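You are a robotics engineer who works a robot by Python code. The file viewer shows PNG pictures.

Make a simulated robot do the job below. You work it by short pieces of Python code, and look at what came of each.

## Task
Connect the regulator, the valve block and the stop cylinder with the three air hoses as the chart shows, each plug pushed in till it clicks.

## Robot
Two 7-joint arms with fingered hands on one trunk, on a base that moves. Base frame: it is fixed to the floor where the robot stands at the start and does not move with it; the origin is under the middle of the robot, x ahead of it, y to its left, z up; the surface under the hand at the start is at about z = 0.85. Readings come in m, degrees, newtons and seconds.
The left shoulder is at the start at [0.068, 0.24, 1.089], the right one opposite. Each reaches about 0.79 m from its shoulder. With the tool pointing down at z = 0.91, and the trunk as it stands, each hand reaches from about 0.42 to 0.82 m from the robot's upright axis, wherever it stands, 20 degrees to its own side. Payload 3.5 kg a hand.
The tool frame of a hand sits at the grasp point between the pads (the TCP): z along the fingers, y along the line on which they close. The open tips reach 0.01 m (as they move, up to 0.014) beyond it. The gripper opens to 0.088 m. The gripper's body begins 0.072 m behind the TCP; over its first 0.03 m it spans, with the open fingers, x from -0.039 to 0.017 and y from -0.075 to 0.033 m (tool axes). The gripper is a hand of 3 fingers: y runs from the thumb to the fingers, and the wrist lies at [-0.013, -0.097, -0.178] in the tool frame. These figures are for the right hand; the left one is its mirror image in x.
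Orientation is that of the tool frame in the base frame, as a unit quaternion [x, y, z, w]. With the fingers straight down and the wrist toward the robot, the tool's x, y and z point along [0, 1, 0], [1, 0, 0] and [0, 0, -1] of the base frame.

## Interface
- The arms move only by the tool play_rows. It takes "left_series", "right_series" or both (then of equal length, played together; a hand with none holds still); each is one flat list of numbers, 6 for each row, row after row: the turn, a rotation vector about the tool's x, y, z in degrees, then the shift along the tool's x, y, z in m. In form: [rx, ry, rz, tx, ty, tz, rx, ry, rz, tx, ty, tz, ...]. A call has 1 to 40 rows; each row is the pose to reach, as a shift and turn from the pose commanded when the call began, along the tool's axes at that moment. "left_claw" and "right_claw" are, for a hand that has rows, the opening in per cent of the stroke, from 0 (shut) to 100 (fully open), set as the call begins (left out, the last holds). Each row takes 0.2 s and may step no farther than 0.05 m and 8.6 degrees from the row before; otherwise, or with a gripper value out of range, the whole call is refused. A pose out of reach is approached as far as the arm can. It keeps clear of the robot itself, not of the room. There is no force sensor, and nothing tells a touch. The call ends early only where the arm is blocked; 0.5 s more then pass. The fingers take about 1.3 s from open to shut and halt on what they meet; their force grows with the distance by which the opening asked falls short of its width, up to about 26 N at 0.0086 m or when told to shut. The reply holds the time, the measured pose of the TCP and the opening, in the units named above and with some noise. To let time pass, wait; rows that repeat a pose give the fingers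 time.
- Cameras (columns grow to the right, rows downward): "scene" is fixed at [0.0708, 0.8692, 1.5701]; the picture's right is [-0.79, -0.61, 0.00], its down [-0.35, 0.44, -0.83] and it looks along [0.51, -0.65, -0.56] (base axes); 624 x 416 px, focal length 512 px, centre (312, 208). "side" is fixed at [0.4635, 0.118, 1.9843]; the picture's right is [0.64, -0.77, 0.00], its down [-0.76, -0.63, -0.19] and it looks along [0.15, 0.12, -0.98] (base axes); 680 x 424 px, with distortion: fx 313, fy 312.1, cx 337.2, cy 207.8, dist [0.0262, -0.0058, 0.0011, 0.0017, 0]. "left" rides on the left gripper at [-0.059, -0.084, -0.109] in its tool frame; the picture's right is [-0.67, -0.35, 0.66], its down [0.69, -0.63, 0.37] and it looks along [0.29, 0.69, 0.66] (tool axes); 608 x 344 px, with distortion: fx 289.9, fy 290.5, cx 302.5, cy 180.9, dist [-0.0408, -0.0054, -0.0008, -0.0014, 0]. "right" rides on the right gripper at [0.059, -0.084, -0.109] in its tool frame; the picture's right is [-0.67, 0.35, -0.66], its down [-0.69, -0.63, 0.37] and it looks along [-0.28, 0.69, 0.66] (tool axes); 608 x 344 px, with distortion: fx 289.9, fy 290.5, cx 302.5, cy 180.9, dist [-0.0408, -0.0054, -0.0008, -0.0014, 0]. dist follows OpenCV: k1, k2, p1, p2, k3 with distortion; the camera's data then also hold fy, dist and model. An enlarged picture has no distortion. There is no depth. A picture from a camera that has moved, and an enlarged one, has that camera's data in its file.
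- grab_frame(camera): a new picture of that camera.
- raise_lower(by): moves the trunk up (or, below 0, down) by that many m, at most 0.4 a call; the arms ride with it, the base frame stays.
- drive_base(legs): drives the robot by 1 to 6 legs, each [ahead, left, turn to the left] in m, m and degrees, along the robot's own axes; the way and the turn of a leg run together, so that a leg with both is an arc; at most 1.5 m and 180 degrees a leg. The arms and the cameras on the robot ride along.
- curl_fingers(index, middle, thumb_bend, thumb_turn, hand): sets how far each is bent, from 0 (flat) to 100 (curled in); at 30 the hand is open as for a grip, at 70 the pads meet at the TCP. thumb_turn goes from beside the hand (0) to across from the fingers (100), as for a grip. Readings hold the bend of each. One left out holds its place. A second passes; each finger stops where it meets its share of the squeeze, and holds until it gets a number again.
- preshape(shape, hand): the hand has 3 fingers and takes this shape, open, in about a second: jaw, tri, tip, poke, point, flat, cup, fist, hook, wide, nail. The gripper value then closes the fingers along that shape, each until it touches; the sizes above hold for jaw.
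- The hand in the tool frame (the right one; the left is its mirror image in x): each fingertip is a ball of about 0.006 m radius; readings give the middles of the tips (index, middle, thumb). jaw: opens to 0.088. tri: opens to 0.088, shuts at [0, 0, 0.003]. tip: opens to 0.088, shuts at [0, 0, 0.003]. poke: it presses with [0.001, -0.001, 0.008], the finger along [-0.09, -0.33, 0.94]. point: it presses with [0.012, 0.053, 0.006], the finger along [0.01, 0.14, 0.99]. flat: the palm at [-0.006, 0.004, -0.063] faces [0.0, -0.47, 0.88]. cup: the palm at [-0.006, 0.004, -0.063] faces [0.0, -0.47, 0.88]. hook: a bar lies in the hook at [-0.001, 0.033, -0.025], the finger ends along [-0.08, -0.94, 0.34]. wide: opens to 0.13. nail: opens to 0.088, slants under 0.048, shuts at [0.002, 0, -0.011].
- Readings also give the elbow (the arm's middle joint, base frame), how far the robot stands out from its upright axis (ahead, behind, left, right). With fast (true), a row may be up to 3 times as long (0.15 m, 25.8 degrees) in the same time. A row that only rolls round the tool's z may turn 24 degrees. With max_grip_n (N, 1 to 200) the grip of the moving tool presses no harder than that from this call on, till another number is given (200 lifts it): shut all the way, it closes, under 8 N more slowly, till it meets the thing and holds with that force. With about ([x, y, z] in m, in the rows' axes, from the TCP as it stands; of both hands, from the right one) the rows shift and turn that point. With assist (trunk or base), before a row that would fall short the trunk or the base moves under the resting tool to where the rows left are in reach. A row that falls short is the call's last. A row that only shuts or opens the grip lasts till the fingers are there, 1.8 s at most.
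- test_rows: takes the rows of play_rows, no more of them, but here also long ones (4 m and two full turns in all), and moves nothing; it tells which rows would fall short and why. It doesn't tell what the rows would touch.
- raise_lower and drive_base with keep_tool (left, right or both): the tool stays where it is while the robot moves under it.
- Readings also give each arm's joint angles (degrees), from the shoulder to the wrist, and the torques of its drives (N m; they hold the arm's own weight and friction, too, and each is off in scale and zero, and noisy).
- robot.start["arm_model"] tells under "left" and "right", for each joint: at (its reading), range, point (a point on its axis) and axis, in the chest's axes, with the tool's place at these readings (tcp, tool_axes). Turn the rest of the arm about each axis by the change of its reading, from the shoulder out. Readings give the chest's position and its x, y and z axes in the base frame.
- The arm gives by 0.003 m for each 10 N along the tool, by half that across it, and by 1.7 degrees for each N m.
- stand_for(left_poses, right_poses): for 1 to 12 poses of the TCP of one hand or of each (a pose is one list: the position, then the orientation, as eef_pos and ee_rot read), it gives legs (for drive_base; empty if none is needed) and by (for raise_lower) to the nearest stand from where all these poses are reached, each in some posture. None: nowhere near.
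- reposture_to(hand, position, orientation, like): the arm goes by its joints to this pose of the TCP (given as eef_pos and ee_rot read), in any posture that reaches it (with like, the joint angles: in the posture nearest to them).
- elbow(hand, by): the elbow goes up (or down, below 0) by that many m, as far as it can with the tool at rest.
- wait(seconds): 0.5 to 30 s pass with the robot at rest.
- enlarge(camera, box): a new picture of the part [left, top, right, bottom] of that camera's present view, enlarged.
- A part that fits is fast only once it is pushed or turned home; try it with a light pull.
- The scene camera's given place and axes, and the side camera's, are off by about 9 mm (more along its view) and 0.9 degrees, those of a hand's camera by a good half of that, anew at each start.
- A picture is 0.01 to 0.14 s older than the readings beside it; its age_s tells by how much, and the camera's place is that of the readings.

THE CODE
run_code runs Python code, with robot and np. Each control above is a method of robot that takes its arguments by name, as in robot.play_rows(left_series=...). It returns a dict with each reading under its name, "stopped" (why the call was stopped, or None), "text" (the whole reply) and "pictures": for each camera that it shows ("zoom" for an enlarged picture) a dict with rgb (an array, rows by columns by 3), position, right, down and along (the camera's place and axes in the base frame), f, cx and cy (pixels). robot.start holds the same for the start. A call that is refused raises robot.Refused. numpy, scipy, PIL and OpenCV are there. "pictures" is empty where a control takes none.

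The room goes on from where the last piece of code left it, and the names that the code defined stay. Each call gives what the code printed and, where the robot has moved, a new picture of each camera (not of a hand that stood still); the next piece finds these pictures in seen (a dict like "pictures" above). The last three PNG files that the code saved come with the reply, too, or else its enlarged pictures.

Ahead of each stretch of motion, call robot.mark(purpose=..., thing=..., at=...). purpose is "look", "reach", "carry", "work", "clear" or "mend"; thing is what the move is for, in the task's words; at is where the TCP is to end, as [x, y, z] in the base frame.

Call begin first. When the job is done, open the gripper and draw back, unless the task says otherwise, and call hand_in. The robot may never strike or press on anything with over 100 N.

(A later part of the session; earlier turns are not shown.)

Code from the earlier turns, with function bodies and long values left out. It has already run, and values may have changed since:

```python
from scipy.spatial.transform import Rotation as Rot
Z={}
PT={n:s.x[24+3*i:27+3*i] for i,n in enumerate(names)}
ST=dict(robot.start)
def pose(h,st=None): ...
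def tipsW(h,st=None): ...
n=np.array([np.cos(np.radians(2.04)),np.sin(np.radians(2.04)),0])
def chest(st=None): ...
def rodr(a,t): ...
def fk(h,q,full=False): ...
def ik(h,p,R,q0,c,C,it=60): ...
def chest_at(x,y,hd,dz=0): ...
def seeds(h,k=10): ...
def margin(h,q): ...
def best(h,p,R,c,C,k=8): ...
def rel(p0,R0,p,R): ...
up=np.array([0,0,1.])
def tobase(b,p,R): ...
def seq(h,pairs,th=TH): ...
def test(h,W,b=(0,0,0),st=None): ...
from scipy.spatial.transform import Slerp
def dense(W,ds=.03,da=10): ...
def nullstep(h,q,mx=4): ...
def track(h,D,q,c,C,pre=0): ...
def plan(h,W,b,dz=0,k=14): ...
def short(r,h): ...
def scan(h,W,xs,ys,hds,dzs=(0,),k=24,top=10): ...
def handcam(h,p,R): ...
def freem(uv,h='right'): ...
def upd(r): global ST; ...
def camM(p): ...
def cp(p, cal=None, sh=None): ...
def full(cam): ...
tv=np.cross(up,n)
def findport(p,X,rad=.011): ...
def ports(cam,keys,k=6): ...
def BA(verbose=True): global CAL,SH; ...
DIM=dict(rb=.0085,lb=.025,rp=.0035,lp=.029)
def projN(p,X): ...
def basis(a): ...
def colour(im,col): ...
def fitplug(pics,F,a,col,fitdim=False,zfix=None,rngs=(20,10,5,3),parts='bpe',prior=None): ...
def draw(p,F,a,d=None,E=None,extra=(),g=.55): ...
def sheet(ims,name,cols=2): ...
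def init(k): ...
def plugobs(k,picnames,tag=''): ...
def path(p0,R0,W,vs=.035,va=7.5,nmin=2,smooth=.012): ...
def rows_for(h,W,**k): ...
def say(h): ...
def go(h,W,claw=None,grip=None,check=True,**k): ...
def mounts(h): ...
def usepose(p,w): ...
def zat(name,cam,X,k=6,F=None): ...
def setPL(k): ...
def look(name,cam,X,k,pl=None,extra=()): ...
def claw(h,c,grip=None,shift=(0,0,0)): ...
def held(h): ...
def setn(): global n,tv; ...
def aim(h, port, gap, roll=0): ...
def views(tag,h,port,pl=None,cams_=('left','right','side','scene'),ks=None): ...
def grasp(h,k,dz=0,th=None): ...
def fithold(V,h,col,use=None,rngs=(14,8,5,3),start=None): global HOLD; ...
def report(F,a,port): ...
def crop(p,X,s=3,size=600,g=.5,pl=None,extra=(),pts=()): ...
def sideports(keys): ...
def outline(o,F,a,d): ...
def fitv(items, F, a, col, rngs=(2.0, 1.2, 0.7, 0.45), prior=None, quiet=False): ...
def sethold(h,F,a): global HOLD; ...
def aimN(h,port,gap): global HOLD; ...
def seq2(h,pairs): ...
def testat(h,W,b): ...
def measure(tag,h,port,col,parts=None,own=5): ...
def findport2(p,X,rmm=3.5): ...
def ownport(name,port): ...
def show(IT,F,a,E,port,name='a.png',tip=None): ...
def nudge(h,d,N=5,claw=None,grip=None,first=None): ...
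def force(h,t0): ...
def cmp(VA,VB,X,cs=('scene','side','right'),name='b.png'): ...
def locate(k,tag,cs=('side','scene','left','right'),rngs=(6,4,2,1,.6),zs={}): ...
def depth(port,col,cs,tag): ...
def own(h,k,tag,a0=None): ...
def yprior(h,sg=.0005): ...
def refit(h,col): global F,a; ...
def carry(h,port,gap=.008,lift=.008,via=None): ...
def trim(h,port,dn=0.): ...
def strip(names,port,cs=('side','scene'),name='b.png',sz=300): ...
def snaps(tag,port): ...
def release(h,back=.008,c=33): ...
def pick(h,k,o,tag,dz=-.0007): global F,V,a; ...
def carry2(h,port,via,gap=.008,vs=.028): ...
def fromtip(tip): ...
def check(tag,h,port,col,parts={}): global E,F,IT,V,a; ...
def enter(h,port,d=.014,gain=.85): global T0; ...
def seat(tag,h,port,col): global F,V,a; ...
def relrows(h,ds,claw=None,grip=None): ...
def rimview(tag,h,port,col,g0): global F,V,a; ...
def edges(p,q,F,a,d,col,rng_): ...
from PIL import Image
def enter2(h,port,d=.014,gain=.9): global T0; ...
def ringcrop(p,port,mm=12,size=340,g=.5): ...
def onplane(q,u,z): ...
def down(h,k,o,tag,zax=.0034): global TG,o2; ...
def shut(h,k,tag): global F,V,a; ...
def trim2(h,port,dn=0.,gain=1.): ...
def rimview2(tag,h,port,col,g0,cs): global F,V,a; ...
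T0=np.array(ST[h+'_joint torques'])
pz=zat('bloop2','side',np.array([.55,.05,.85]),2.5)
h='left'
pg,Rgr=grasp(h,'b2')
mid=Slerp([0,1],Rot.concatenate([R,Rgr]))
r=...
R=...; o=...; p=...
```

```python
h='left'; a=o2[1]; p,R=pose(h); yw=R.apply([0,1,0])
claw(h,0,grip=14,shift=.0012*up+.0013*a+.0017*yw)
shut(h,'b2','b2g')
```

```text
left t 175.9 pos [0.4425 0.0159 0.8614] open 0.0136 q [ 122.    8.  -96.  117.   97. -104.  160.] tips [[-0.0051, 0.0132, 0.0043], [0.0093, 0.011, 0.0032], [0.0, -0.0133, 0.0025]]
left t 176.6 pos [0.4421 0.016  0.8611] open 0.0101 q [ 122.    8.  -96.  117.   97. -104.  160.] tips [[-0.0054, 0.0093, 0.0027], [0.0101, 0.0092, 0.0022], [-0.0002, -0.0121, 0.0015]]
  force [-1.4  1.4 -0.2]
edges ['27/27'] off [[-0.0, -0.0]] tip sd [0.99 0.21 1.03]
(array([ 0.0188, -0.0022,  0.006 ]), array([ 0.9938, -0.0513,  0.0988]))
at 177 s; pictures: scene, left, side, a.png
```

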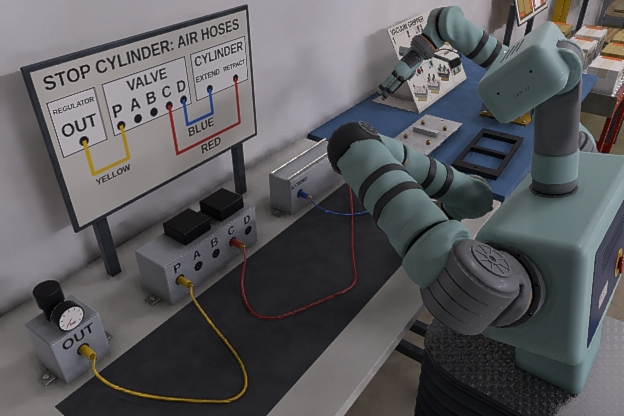

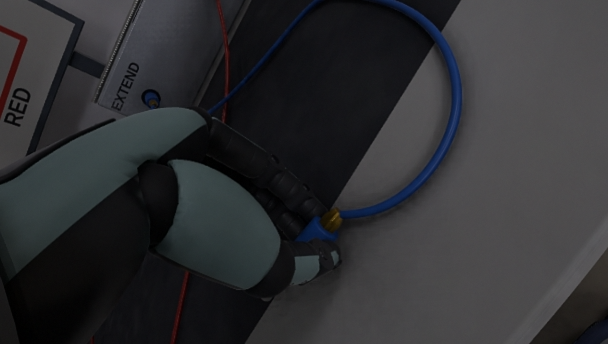

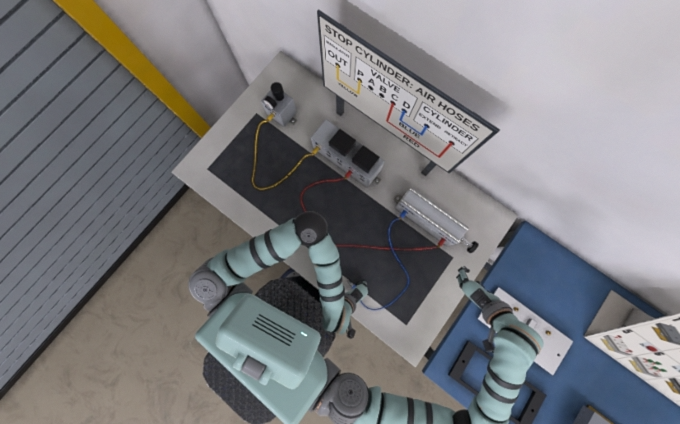

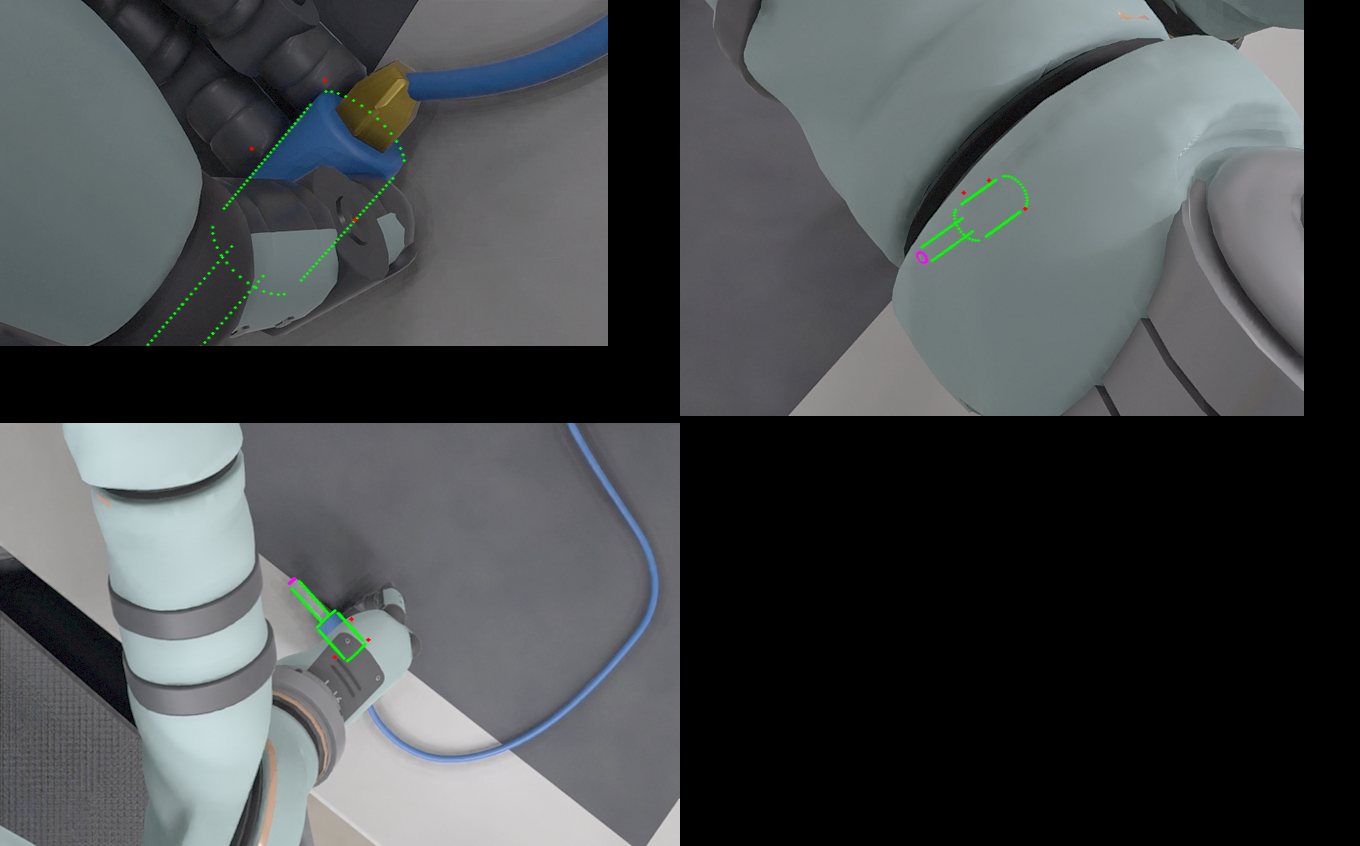

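```python
h='left'; p,R=aim(h,'D',.008); print(p)
robot.mark(purpose='carry',thing='second blue plug to D',at=list(map(float,p)))
r=carry2(h,'D',[((0.465,0.055,0.905),.13),((0.575,0.19,0.915),.62)],vs=.03)
if r: check('D1',h,'D','b',parts={'right':'qt','scene':'','side':'qt','tip':'t'})
```

```text
[0.6949 0.2456 0.9039]
left t 180.1 pos [0.6938 0.2475 0.9023] open 0.0091 q [ 88.  59. -73.  86. 136. -67. -37.] tips [[-0.0054, 0.0093, 0.0027], [0.0101, 0.0092, 0.0022], [-0.0002, -0.0121, 0.0015]]
  err mm [-1.0891  1.9127 -1.6022] deg [0.0287 0.0608 0.0907] 15 rows
P none; A none; B 0.3 0.0108; C none; D 0.3 0.0109; E none; R none; 
own port offset mm [-1.15 -1.1 ] score 0.91
edges ['27/27', '25/30', '20/24', '6/6'] off [[-0.0, 0.4], [-0.1, -0.2], [0.0, 0.3], [-0.3, -0.1]] tip sd [0.18 0.22 0.27]
tip: gap 9.6 left 3.9 up -3.8 | yaw 0.8 pitch -0.7
(array([ 0.018 , -0.0036,  0.0077]), array([ 0.9919, -0.0641,  0.1099]))
at 180 s; pictures: scene, left, side, a.png
```

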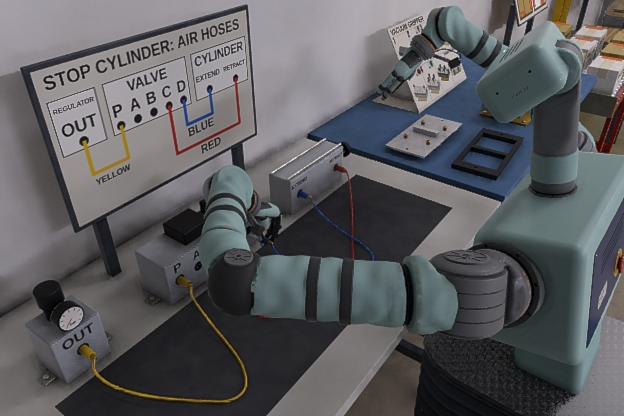

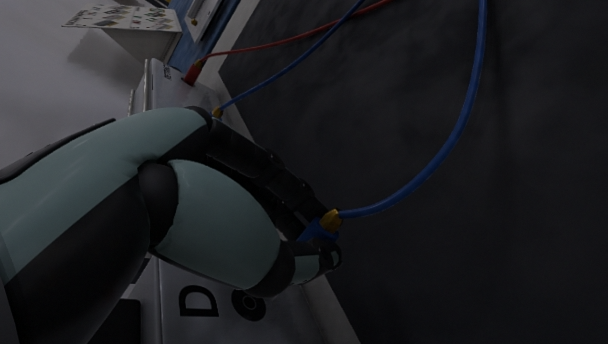

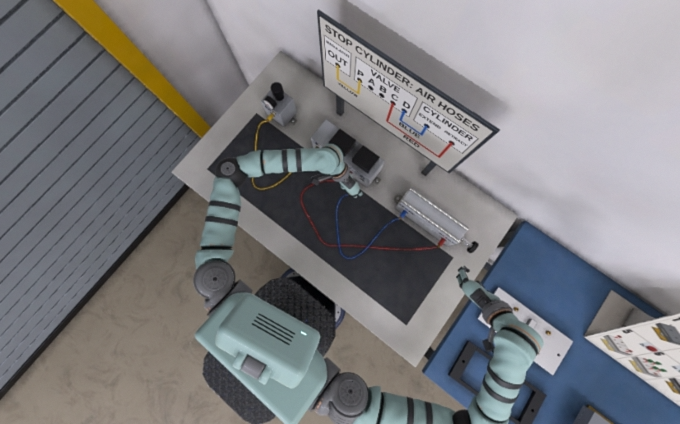

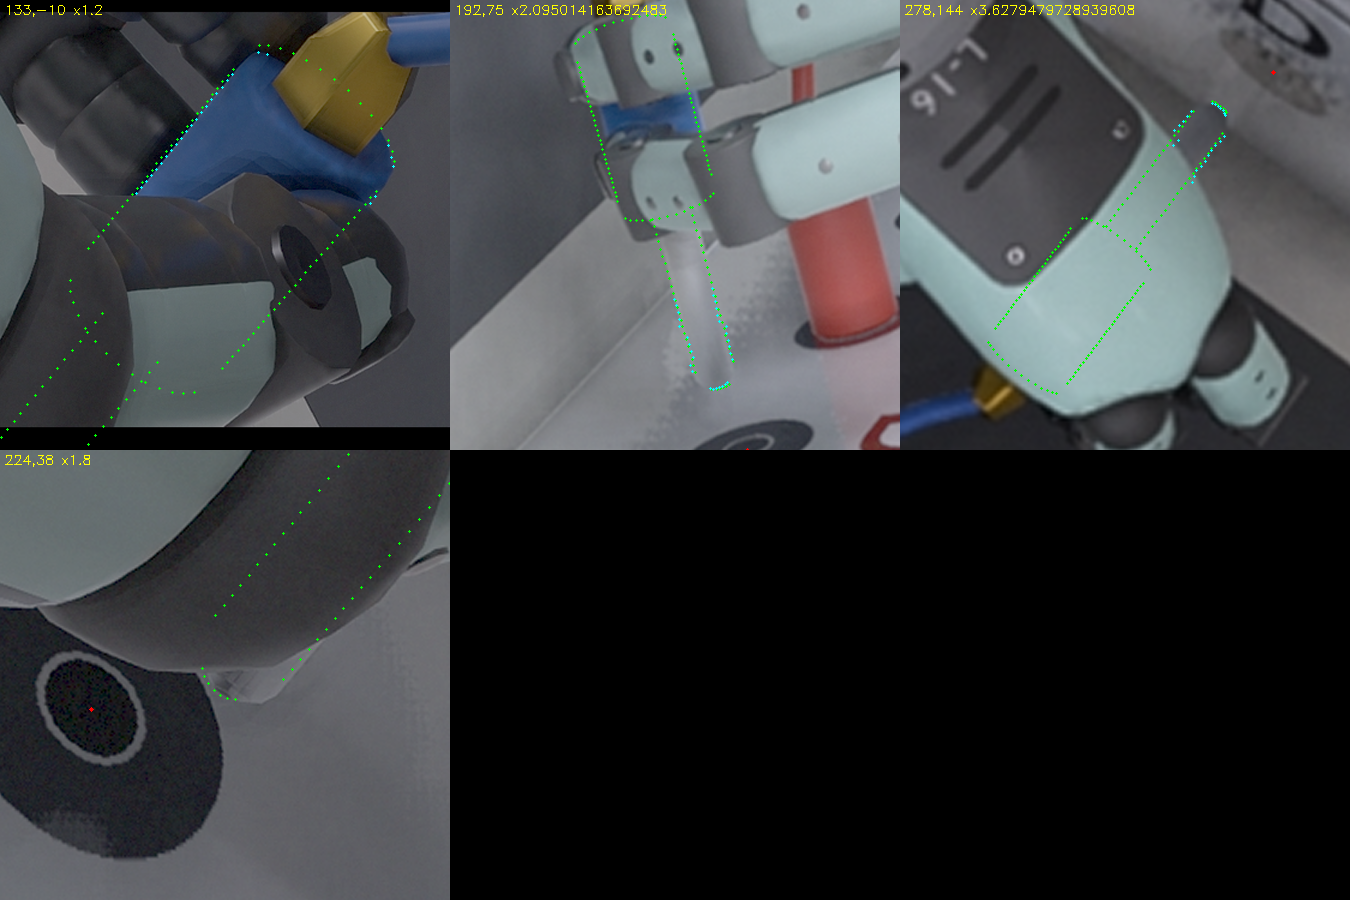

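```python
h='left'
trim2(h,'D',.004)
check('D2',h,'D','b',parts={'right':'qt','scene':'','side':'qt','tip':'t'})
```

```text
left t 181.0 pos [0.6981 0.2448 0.9056] open 0.0091 q [ 88.  58. -73.  85. 136. -67. -38.] tips [[-0.0054, 0.0093, 0.0027], [0.0101, 0.0092, 0.0022], [-0.0002, -0.0121, 0.0015]]
P none; A none; B none; C none; D none; E none; R none; 
own port offset mm [ 0.55 -1.  ] score 0.76
edges ['27/27', '24/29', '20/25', '7/7'] off [[0.1, -0.0], [0.3, 0.5], [-0.4, 0.5], [-0.1, 0.1]] tip sd [0.18 0.21 0.26]
tip: gap 4.4 left -0.1 up 0.3 | yaw -0.5 pitch -1.4
(array([ 0.0191, -0.0033,  0.0068]), array([ 0.9902, -0.0467,  0.1316]))
at 181 s; pictures: scene, left, side, a.png
```

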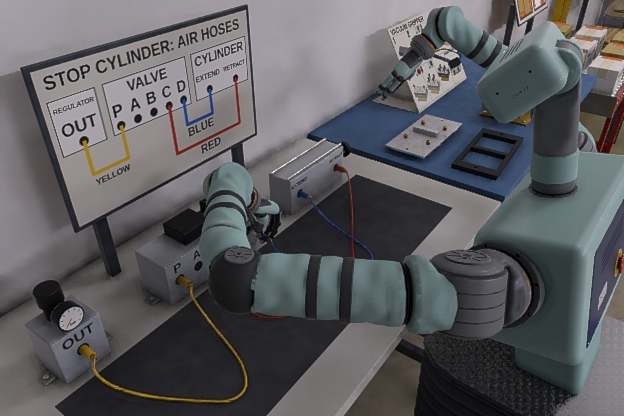

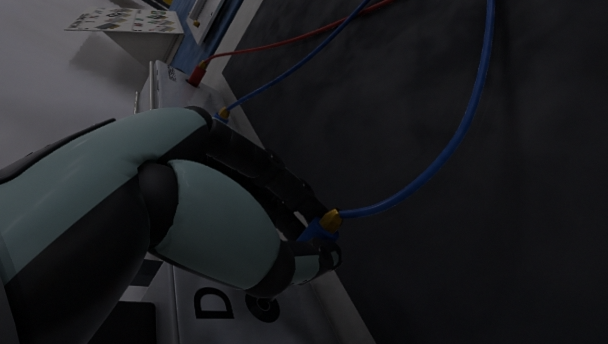

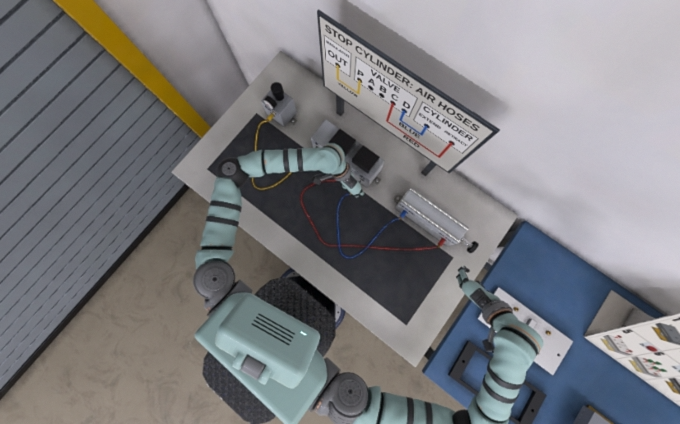

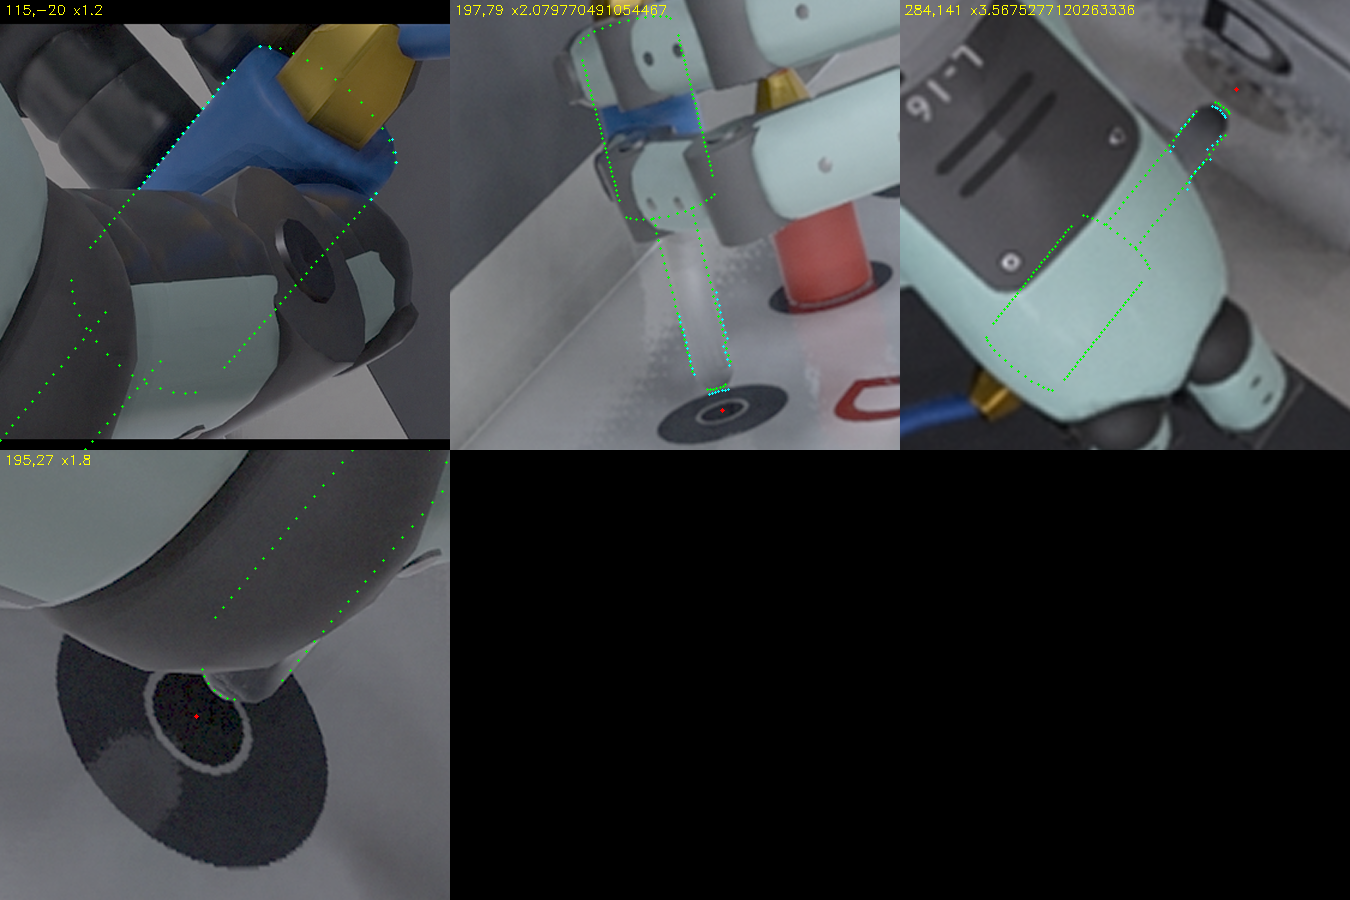

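```python
h='left'; p,R=pose(h)
robot.mark(purpose='work',thing='blue plug into D',at=list(map(float,p+.034*n)))
enter2(h,'D',d=.011,gain=.7)
f=force(h,T0)
if f[0]<3.5:
    nudge(h,.0138*n,N=5); print('total force',force(h,T0))
    rimview2('D4',h,'D','b',.0112,{'right':'be'})
else:
    F,a=held(h); V={c:zat('D3'+c,c,F+.01*a,6) for c in('right','side')}; V[h]=zat('D3'+h,h,F-.012*a,5); V['tip']=zat('D3tip',h,PT['D']-.004*n,4.5)
    sheet([draw(V[c],F,a) for c in('tip','right','left','side')],'a.png'); report(F,a,'D')
```

```text
turn [ 0.0382 -0.9589  0.3618] off [ 0.0053 -0.1327 -0.7776]
left t 182.7 pos [0.7096 0.2454 0.9064] open 0.0089 q [ 89.  56. -72.  82. 135. -68. -39.] tips [[-0.0054, 0.0093, 0.0027], [0.0101, 0.0089, 0.0036], [-0.0002, -0.0121, 0.0015]]
  moved 11.514763749265242 force [ 0.3 -1.3 -1.4]
left t 184.2 pos [0.722  0.2462 0.9042] open 0.009 q [ 89.  54. -72.  77. 137. -70. -41.] tips [[-0.0054, 0.0093, 0.0027], [0.0101, 0.0089, 0.0036], [-0.0009, -0.0132, 0.0024]]
  moved n/left/up mm [12.4  0.3 -2.2] force n/left/up [6.7 0.1 0.9]
total force [ 7.  -1.2 -0.4]
edges ['15/15'] off [[0.6, -0.3]] tip sd [0.91 0.64 0.59]
gap 12.2
tip: gap -17.5 left -0.1 up -0.1 | yaw -0.2 pitch -0.3
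edges ['27/27'] off [[0.0, 0.0]] tip sd [0.23 0.49 0.48]
own-camera shift [ 0.3 -0.3 -1.1]
reading [[1.9, -10.7, 0.7], [17.4, -11.2, 1.7], [7.6, 11.5, 1.7]]
own cam [[1.5, -10.4, 1.9], [17.0, -10.9, 2.9], [7.3, 11.8, 2.8]]
at 184 s; pictures: scene, left, side, a.png
```

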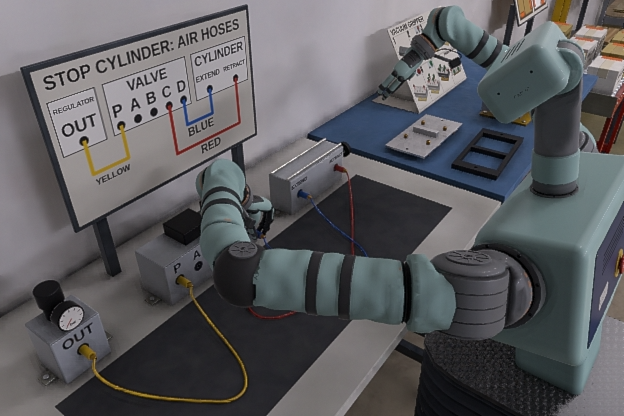

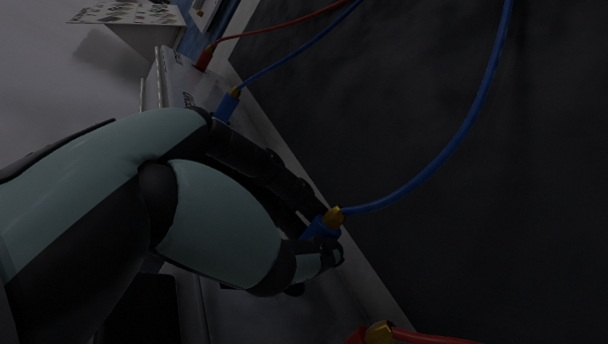

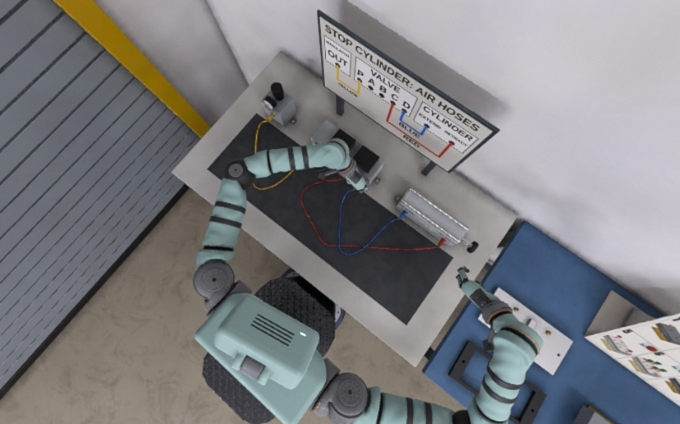

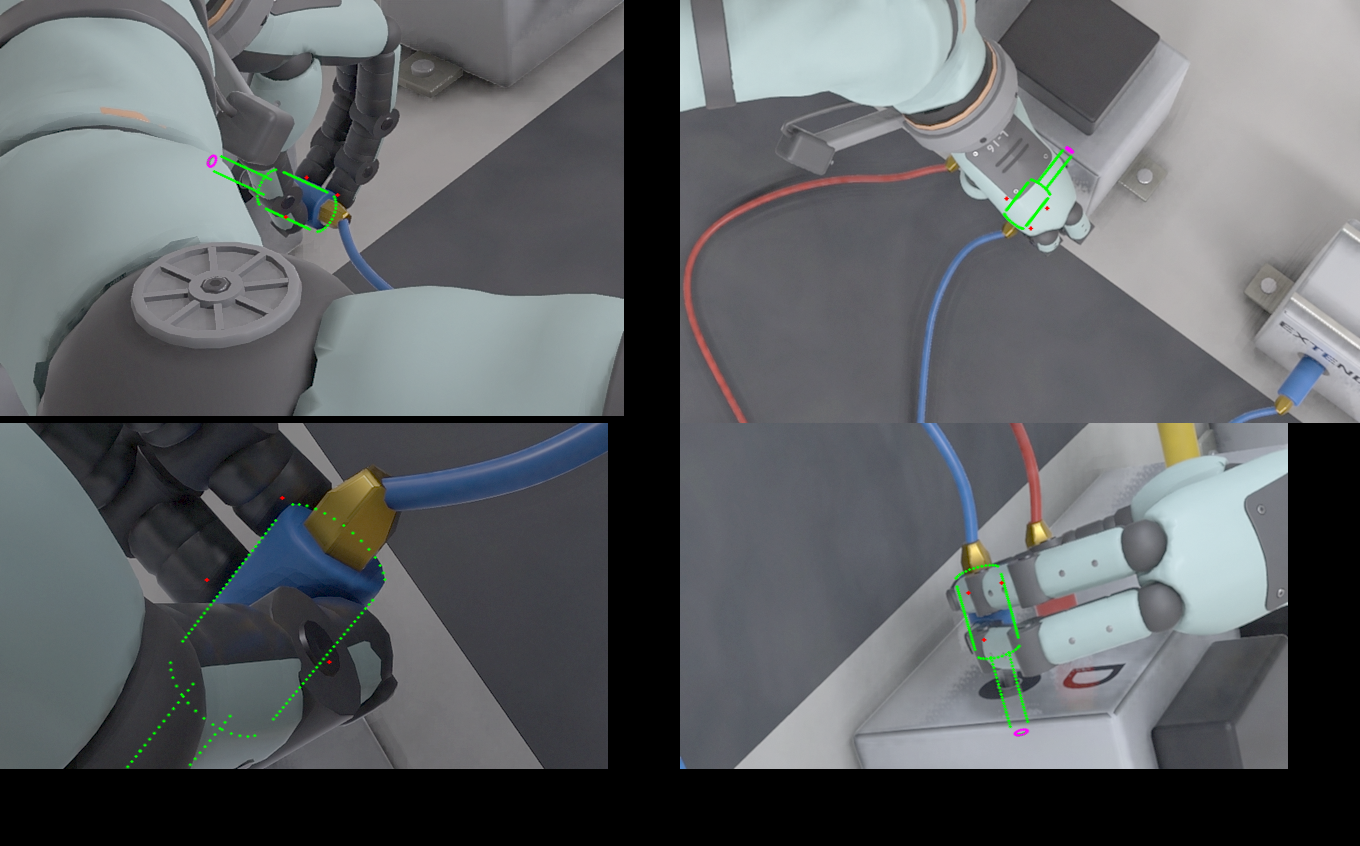

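```python
h='left'
relrows(h,[(-1.4,0,0),(-2.6,.1,0),(-6.8,.7,-.5),(-11.3,1.2,-1),(-12.4,1.3,-1.1)],claw=26)
print(force(h,T0))
rimview2('D5',h,'D','b',.0118,{'right':'be','scene':'be'})
```

```text
left t 185.7 pos [0.7114 0.246  0.9041] open 0.0218 q [ 88.  56. -72.  82. 135. -68. -39.] tips [[-0.005, 0.0168, 0.0042], [0.0093, 0.017, 0.0031], [-0.0004, -0.0187, 0.0031]]
[-0.1 -0.4 -1.1]
edges ['25/25', '22/22'] off [[0.5, -0.3], [0.1, -0.1]] tip sd [0.49 0.44 0.38]
gap 11.6
tip: gap -18.1 left 0.4 up 0.5 | yaw 0.7 pitch 0.7
edges ['21/21'] off [[0.0, -0.0]] tip sd [0.5  0.74 0.82]
own-camera shift [-0.3 -0.5 -0.1]
reading [[-9.2, -17.5, -0.5], [4.9, -18.5, 2.5], [-2.8, 17.7, 1.4]]
own cam [[-8.9, -17.1, -0.3], [5.1, -18.1, 2.6], [-2.5, 18.1, 1.5]]
at 186 s; pictures: scene, left, side, a.png
```

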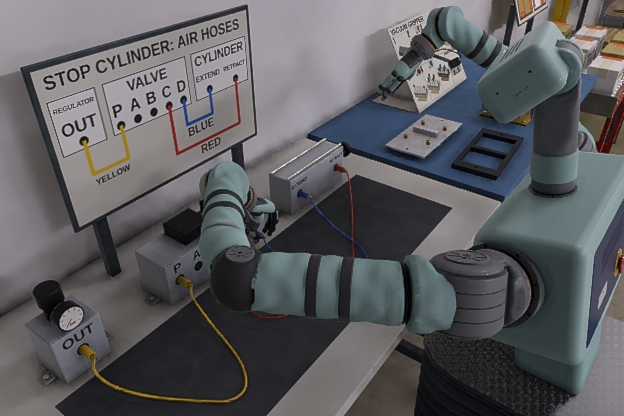

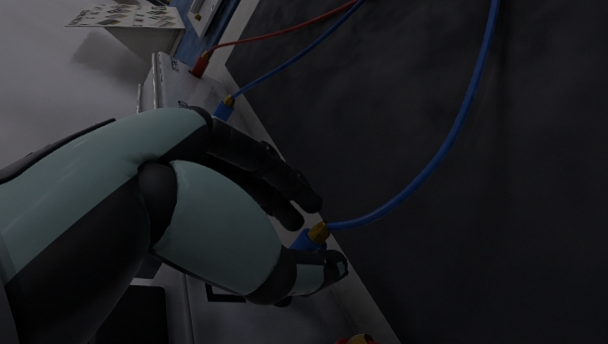

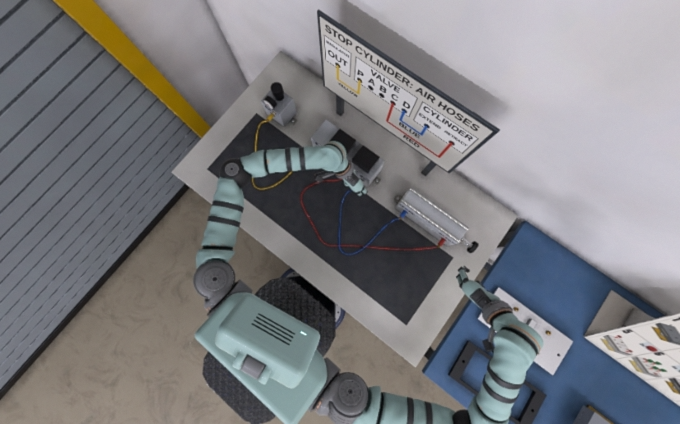

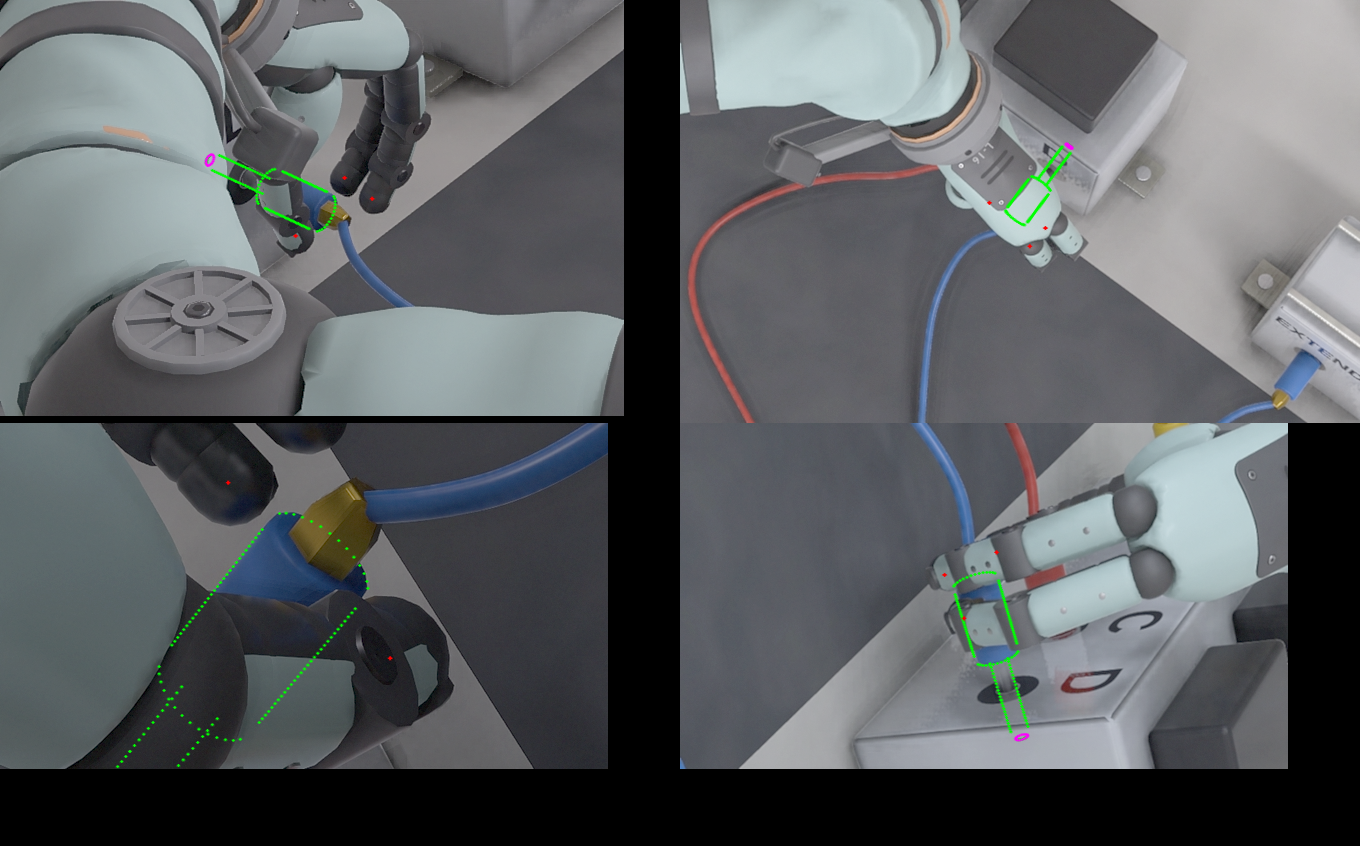

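```python
h='left'; T0=np.array(ST[h+'_joint torques'])
claw(h,0,grip=14); print(force(h,T0))
rim=F-DIM['lb']*a; tp=[np.round([(t-rim)@n*1e3,(t-rim)@tv*1e3,(t-rim)[2]*1e3],1).tolist() for t in tipsW(h)]; print(tp)
if .003<ST['left_opening']<.0105 and tp[2][0]<0:
    nudge(h,.019*n-.0008*up,N=8); print('total',force(h,T0))
    rimview2('D6',h,'D','b',.002,{'right':'be'})
    pa=zat('D6port','left',PT['D']-.003*n,6)
    sheet([ringcrop(p,'D',mm=14,size=450,g=.45) for p in(pa,Z['D6right'])],'b.png',2)
```

```text
left t 186.8 pos [0.7109 0.2457 0.9043] open 0.0065 q [ 88.  56. -72.  82. 135. -68. -39.] tips [[-0.0056, 0.0064, 0.0031], [0.0103, 0.0099, 0.003], [-0.0008, -0.0095, 0.0019]]
[ 2.  -0.2 -0.5]
[[-9.8, -7.4, 0.8], [5.7, -11.8, 2.9], [-4.3, 8.2, 2.7]]
left t 188.7 pos [0.7243 0.2464 0.9076] open 0.0047 q [ 89.  53. -71.  75. 137. -71. -41.] tips [[-0.0044, 0.0054, 0.0041], [0.0094, 0.008, 0.0029], [-0.0069, -0.009, 0.0019]]
  moved n/left/up mm [13.4  0.2  3.3] force n/left/up [16.   0.4 -5.5]
total [18.   0.2 -6.1]
edges ['26/27'] off [[-0.3, -0.0]] tip sd [0.93 0.6  0.45]
gap 1.0
tip: gap -28.7 left 0.2 up 0.6 | yaw 0.4 pitch 1.2
edges ['19/19'] off [[0.0, -0.0]] tip sd [0.68 0.61 0.88]
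own-camera shift [-2.5 -0.6 -1.6]
reading [[-5.7, -6.4, 3.6], [7.7, -9.9, 6.5], [-7.6, 8.1, 5.5]]
own cam [[-3.2, -5.8, 5.2], [10.2, -9.3, 8.1], [-5.0, 8.7, 7.1]]
at 189 s; pictures: scene, left, side, a.png, b.png
```

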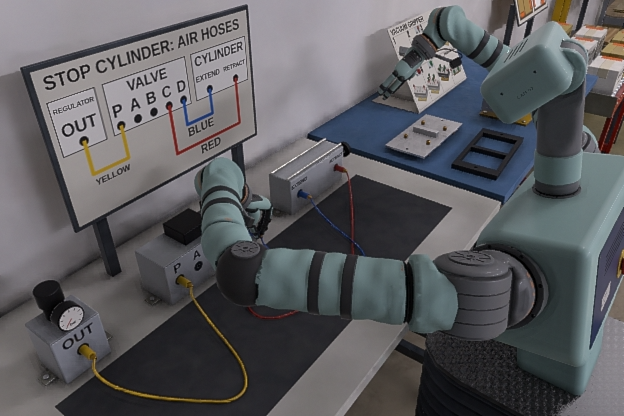

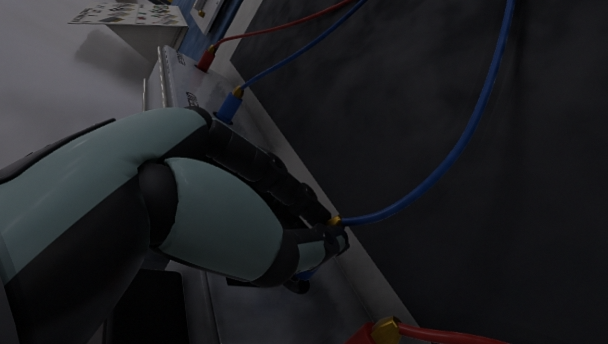

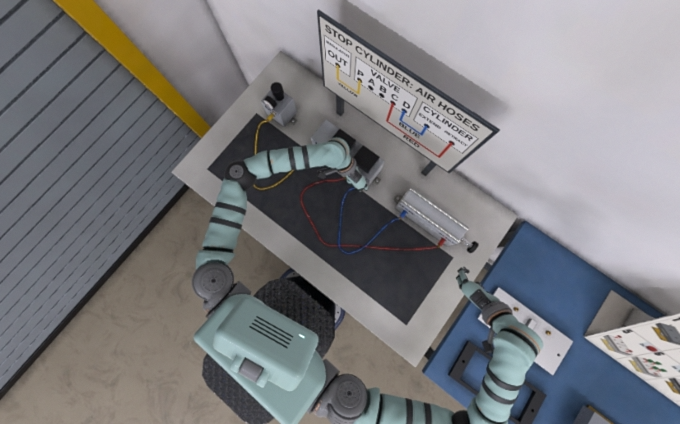

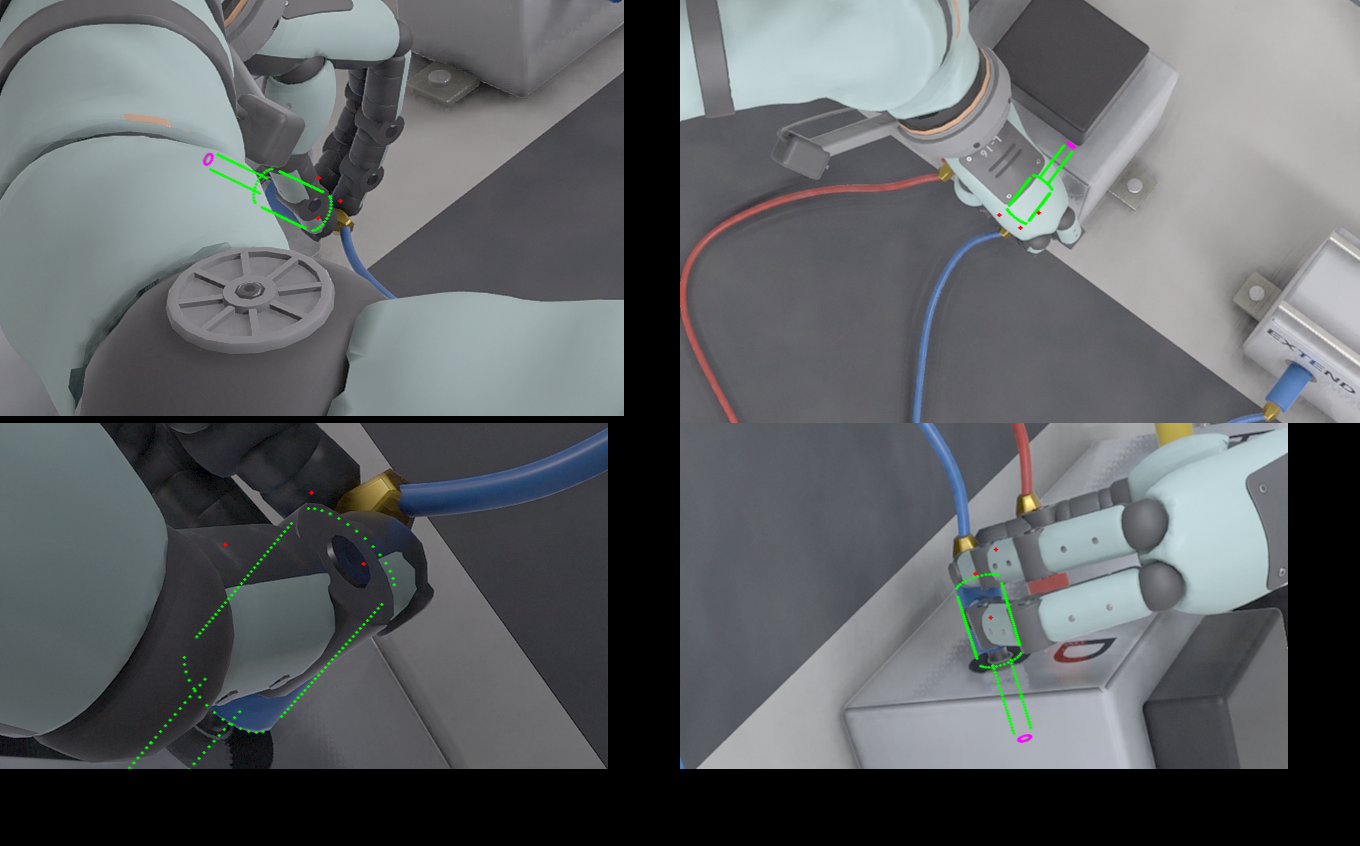

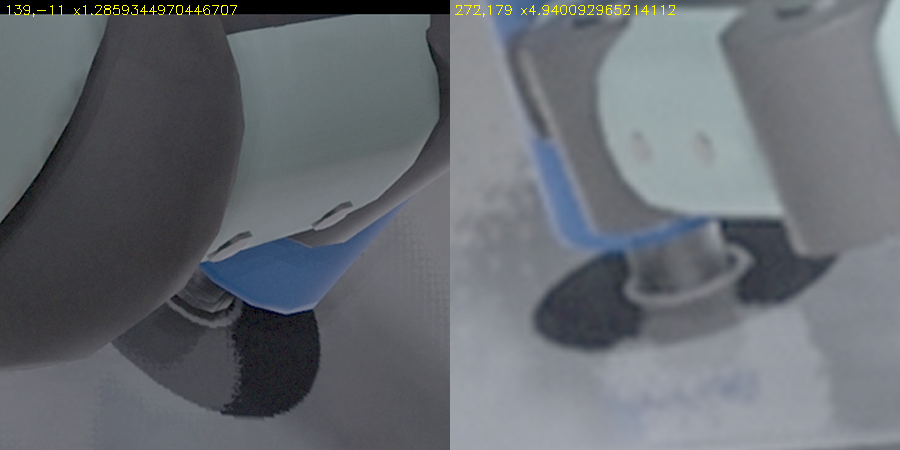

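```python
h='left'
robot.mark(purpose='mend',thing='blue plug into D',at=list(map(float,pose(h)[0]-.007*n-.005*up)))
relrows(h,[(-5,0,0),(-8,0,0),(-11,0,-.8),(-12.4,0,-1.7)],claw=24)
print(force(h,T0))
rimview2('D7',h,'D','b',.0055,{'right':'be','scene':'be'})
```

```text
left t 190.1 pos [0.7177 0.2478 0.9011] open 0.0208 q [ 88.  55. -71.  79. 135. -69. -40.] tips [[-0.0048, 0.0165, 0.004], [0.0091, 0.0178, 0.0025], [-0.0005, -0.0167, 0.0026]]
[-0.4  0.3  0.6]
edges ['25/26', '26/26'] off [[-1.5, -0.9], [-0.2, 0.0]] tip sd [0.46 0.4  0.37]
gap 5.2
tip: gap -24.5 left 0.0 up 0.8 | yaw -0.1 pitch 1.8
edges ['16/16'] off [[0.0, 0.0]] tip sd [0.56 0.77 0.85]
own-camera shift [ 0.2  1.2 -0.8]
reading [[-9.0, -16.1, -2.5], [4.5, -18.2, 0.7], [-3.1, 16.8, -0.4]]
own cam [[-9.3, -17.4, -1.8], [4.2, -19.4, 1.5], [-3.3, 15.6, 0.4]]
at 190 s; pictures: scene, left, side, a.png
```

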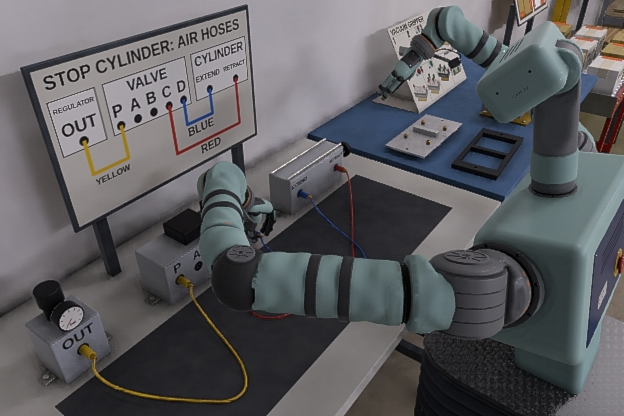

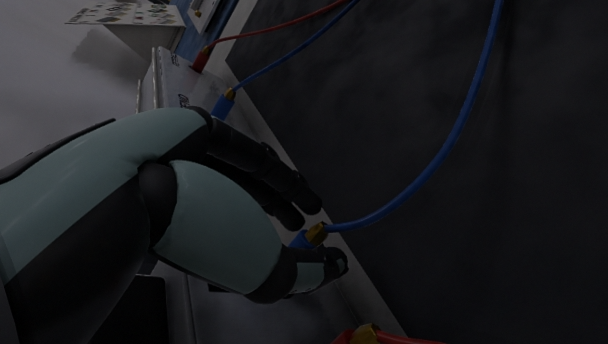

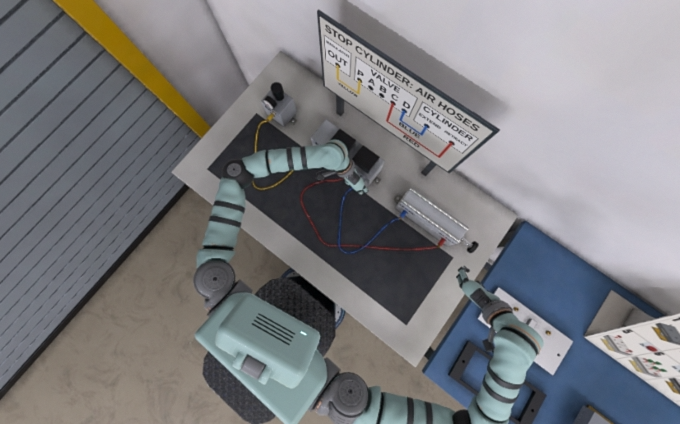

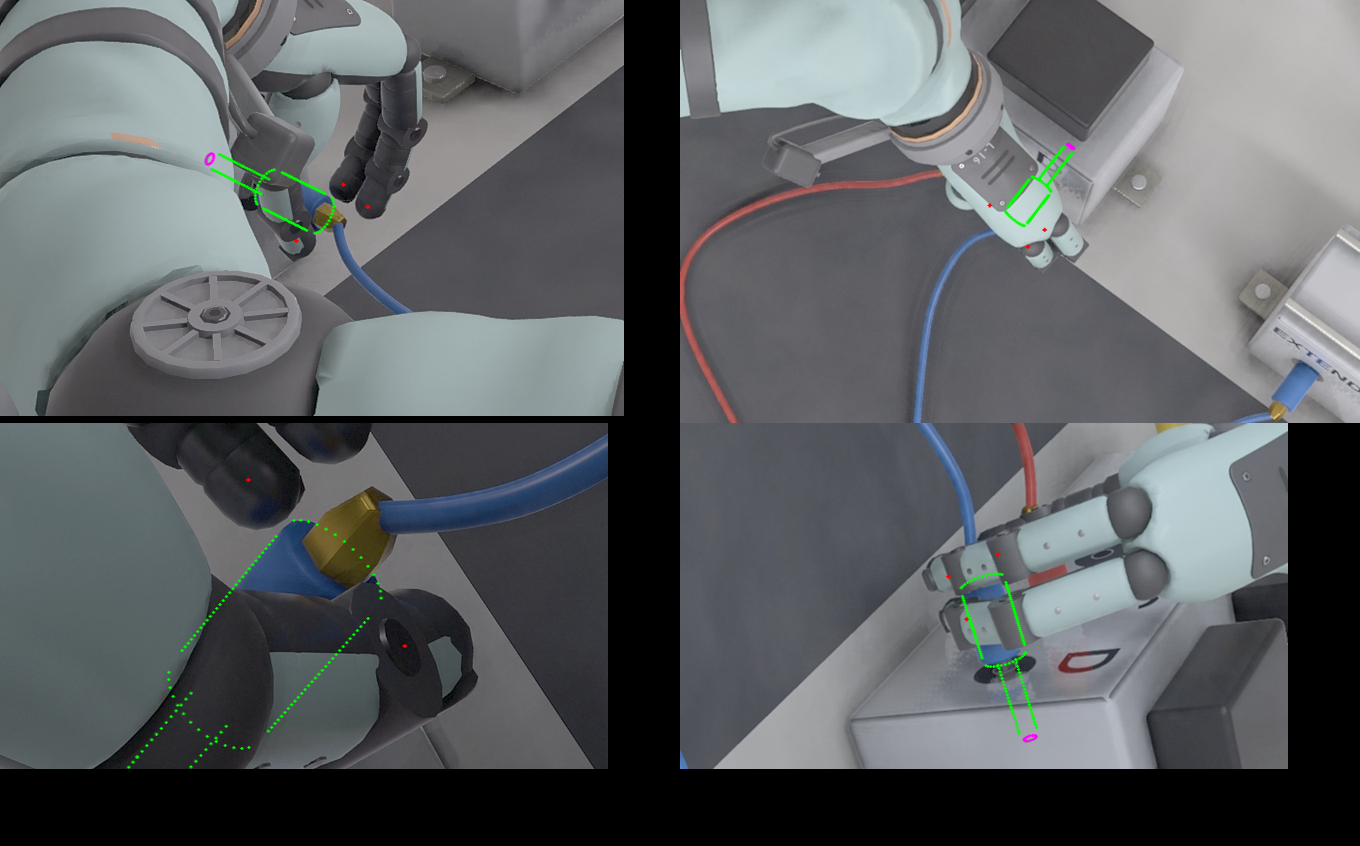

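```python
h='left'; T0=np.array(ST[h+'_joint torques'])
robot.mark(purpose='work',thing='blue plug into D',at=list(map(float,pose(h)[0]+.011*n)))
claw(h,0,grip=14); print(force(h,T0))
rim=F-DIM['lb']*a; tp=[np.round([(t-rim)@n*1e3,(t-rim)@tv*1e3,(t-rim)[2]*1e3],1).tolist() for t in tipsW(h)]; print(tp)
if .003<ST['left_opening']<.0105 and tp[2][0]<0:
    nudge(h,.016*n-.0008*up+.0006*tv,N=7); print('total',force(h,T0))
    rimview2('D8',h,'D','b',.001,{'right':'be'})
    pa=zat('D8port','left',PT['D']-.003*n,6)
    sheet([ringcrop(p,'D',mm=14,size=450,g=.45) for p in(pa,Z['D8right'])],'b.png',2)
```

```text
left t 191.2 pos [0.7175 0.2478 0.9008] open 0.0071 q [ 88.  55. -71.  79. 135. -69. -40.] tips [[-0.0046, 0.0059, 0.0026], [0.0087, 0.0103, 0.0026], [-0.0013, -0.0102, 0.0019]]
[1.4 0.7 1.1]
[[-8.6, -5.5, -1.4], [4.3, -10.7, 0.3], [-4.6, 10.4, -0.1]]
left t 193.0 pos [0.7291 0.2469 0.901 ] open 0.0046 q [ 88.  52. -70.  74. 137. -72. -42.] tips [[-0.0053, 0.0066, 0.004], [0.0084, 0.0091, 0.0042], [-0.0064, -0.0088, 0.0019]]
  moved n/left/up mm [11.6 -1.4  0.2] force n/left/up [15.   0.3  1.8]
total [16.4  1.   2.9]
edges ['16/16'] off [[-1.6, 0.3]] tip sd [0.98 0.63 0.57]
gap 0.2
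tip: gap -29.5 left -0.2 up -0.2 | yaw -0.3 pitch -0.2
edges ['10/10'] off [[-0.0, 0.0]] tip sd [0.47 0.47 0.88]
own-camera shift [1.2 1.  0.6]
reading [[-2.6, -7.5, -3.5], [10.8, -10.8, -2.0], [-3.1, 7.9, -1.4]]
own cam [[-3.9, -8.5, -4.0], [9.6, -11.8, -2.6], [-4.3, 6.9, -2.0]]
at 193 s; pictures: scene, left, side, a.png, b.png
```

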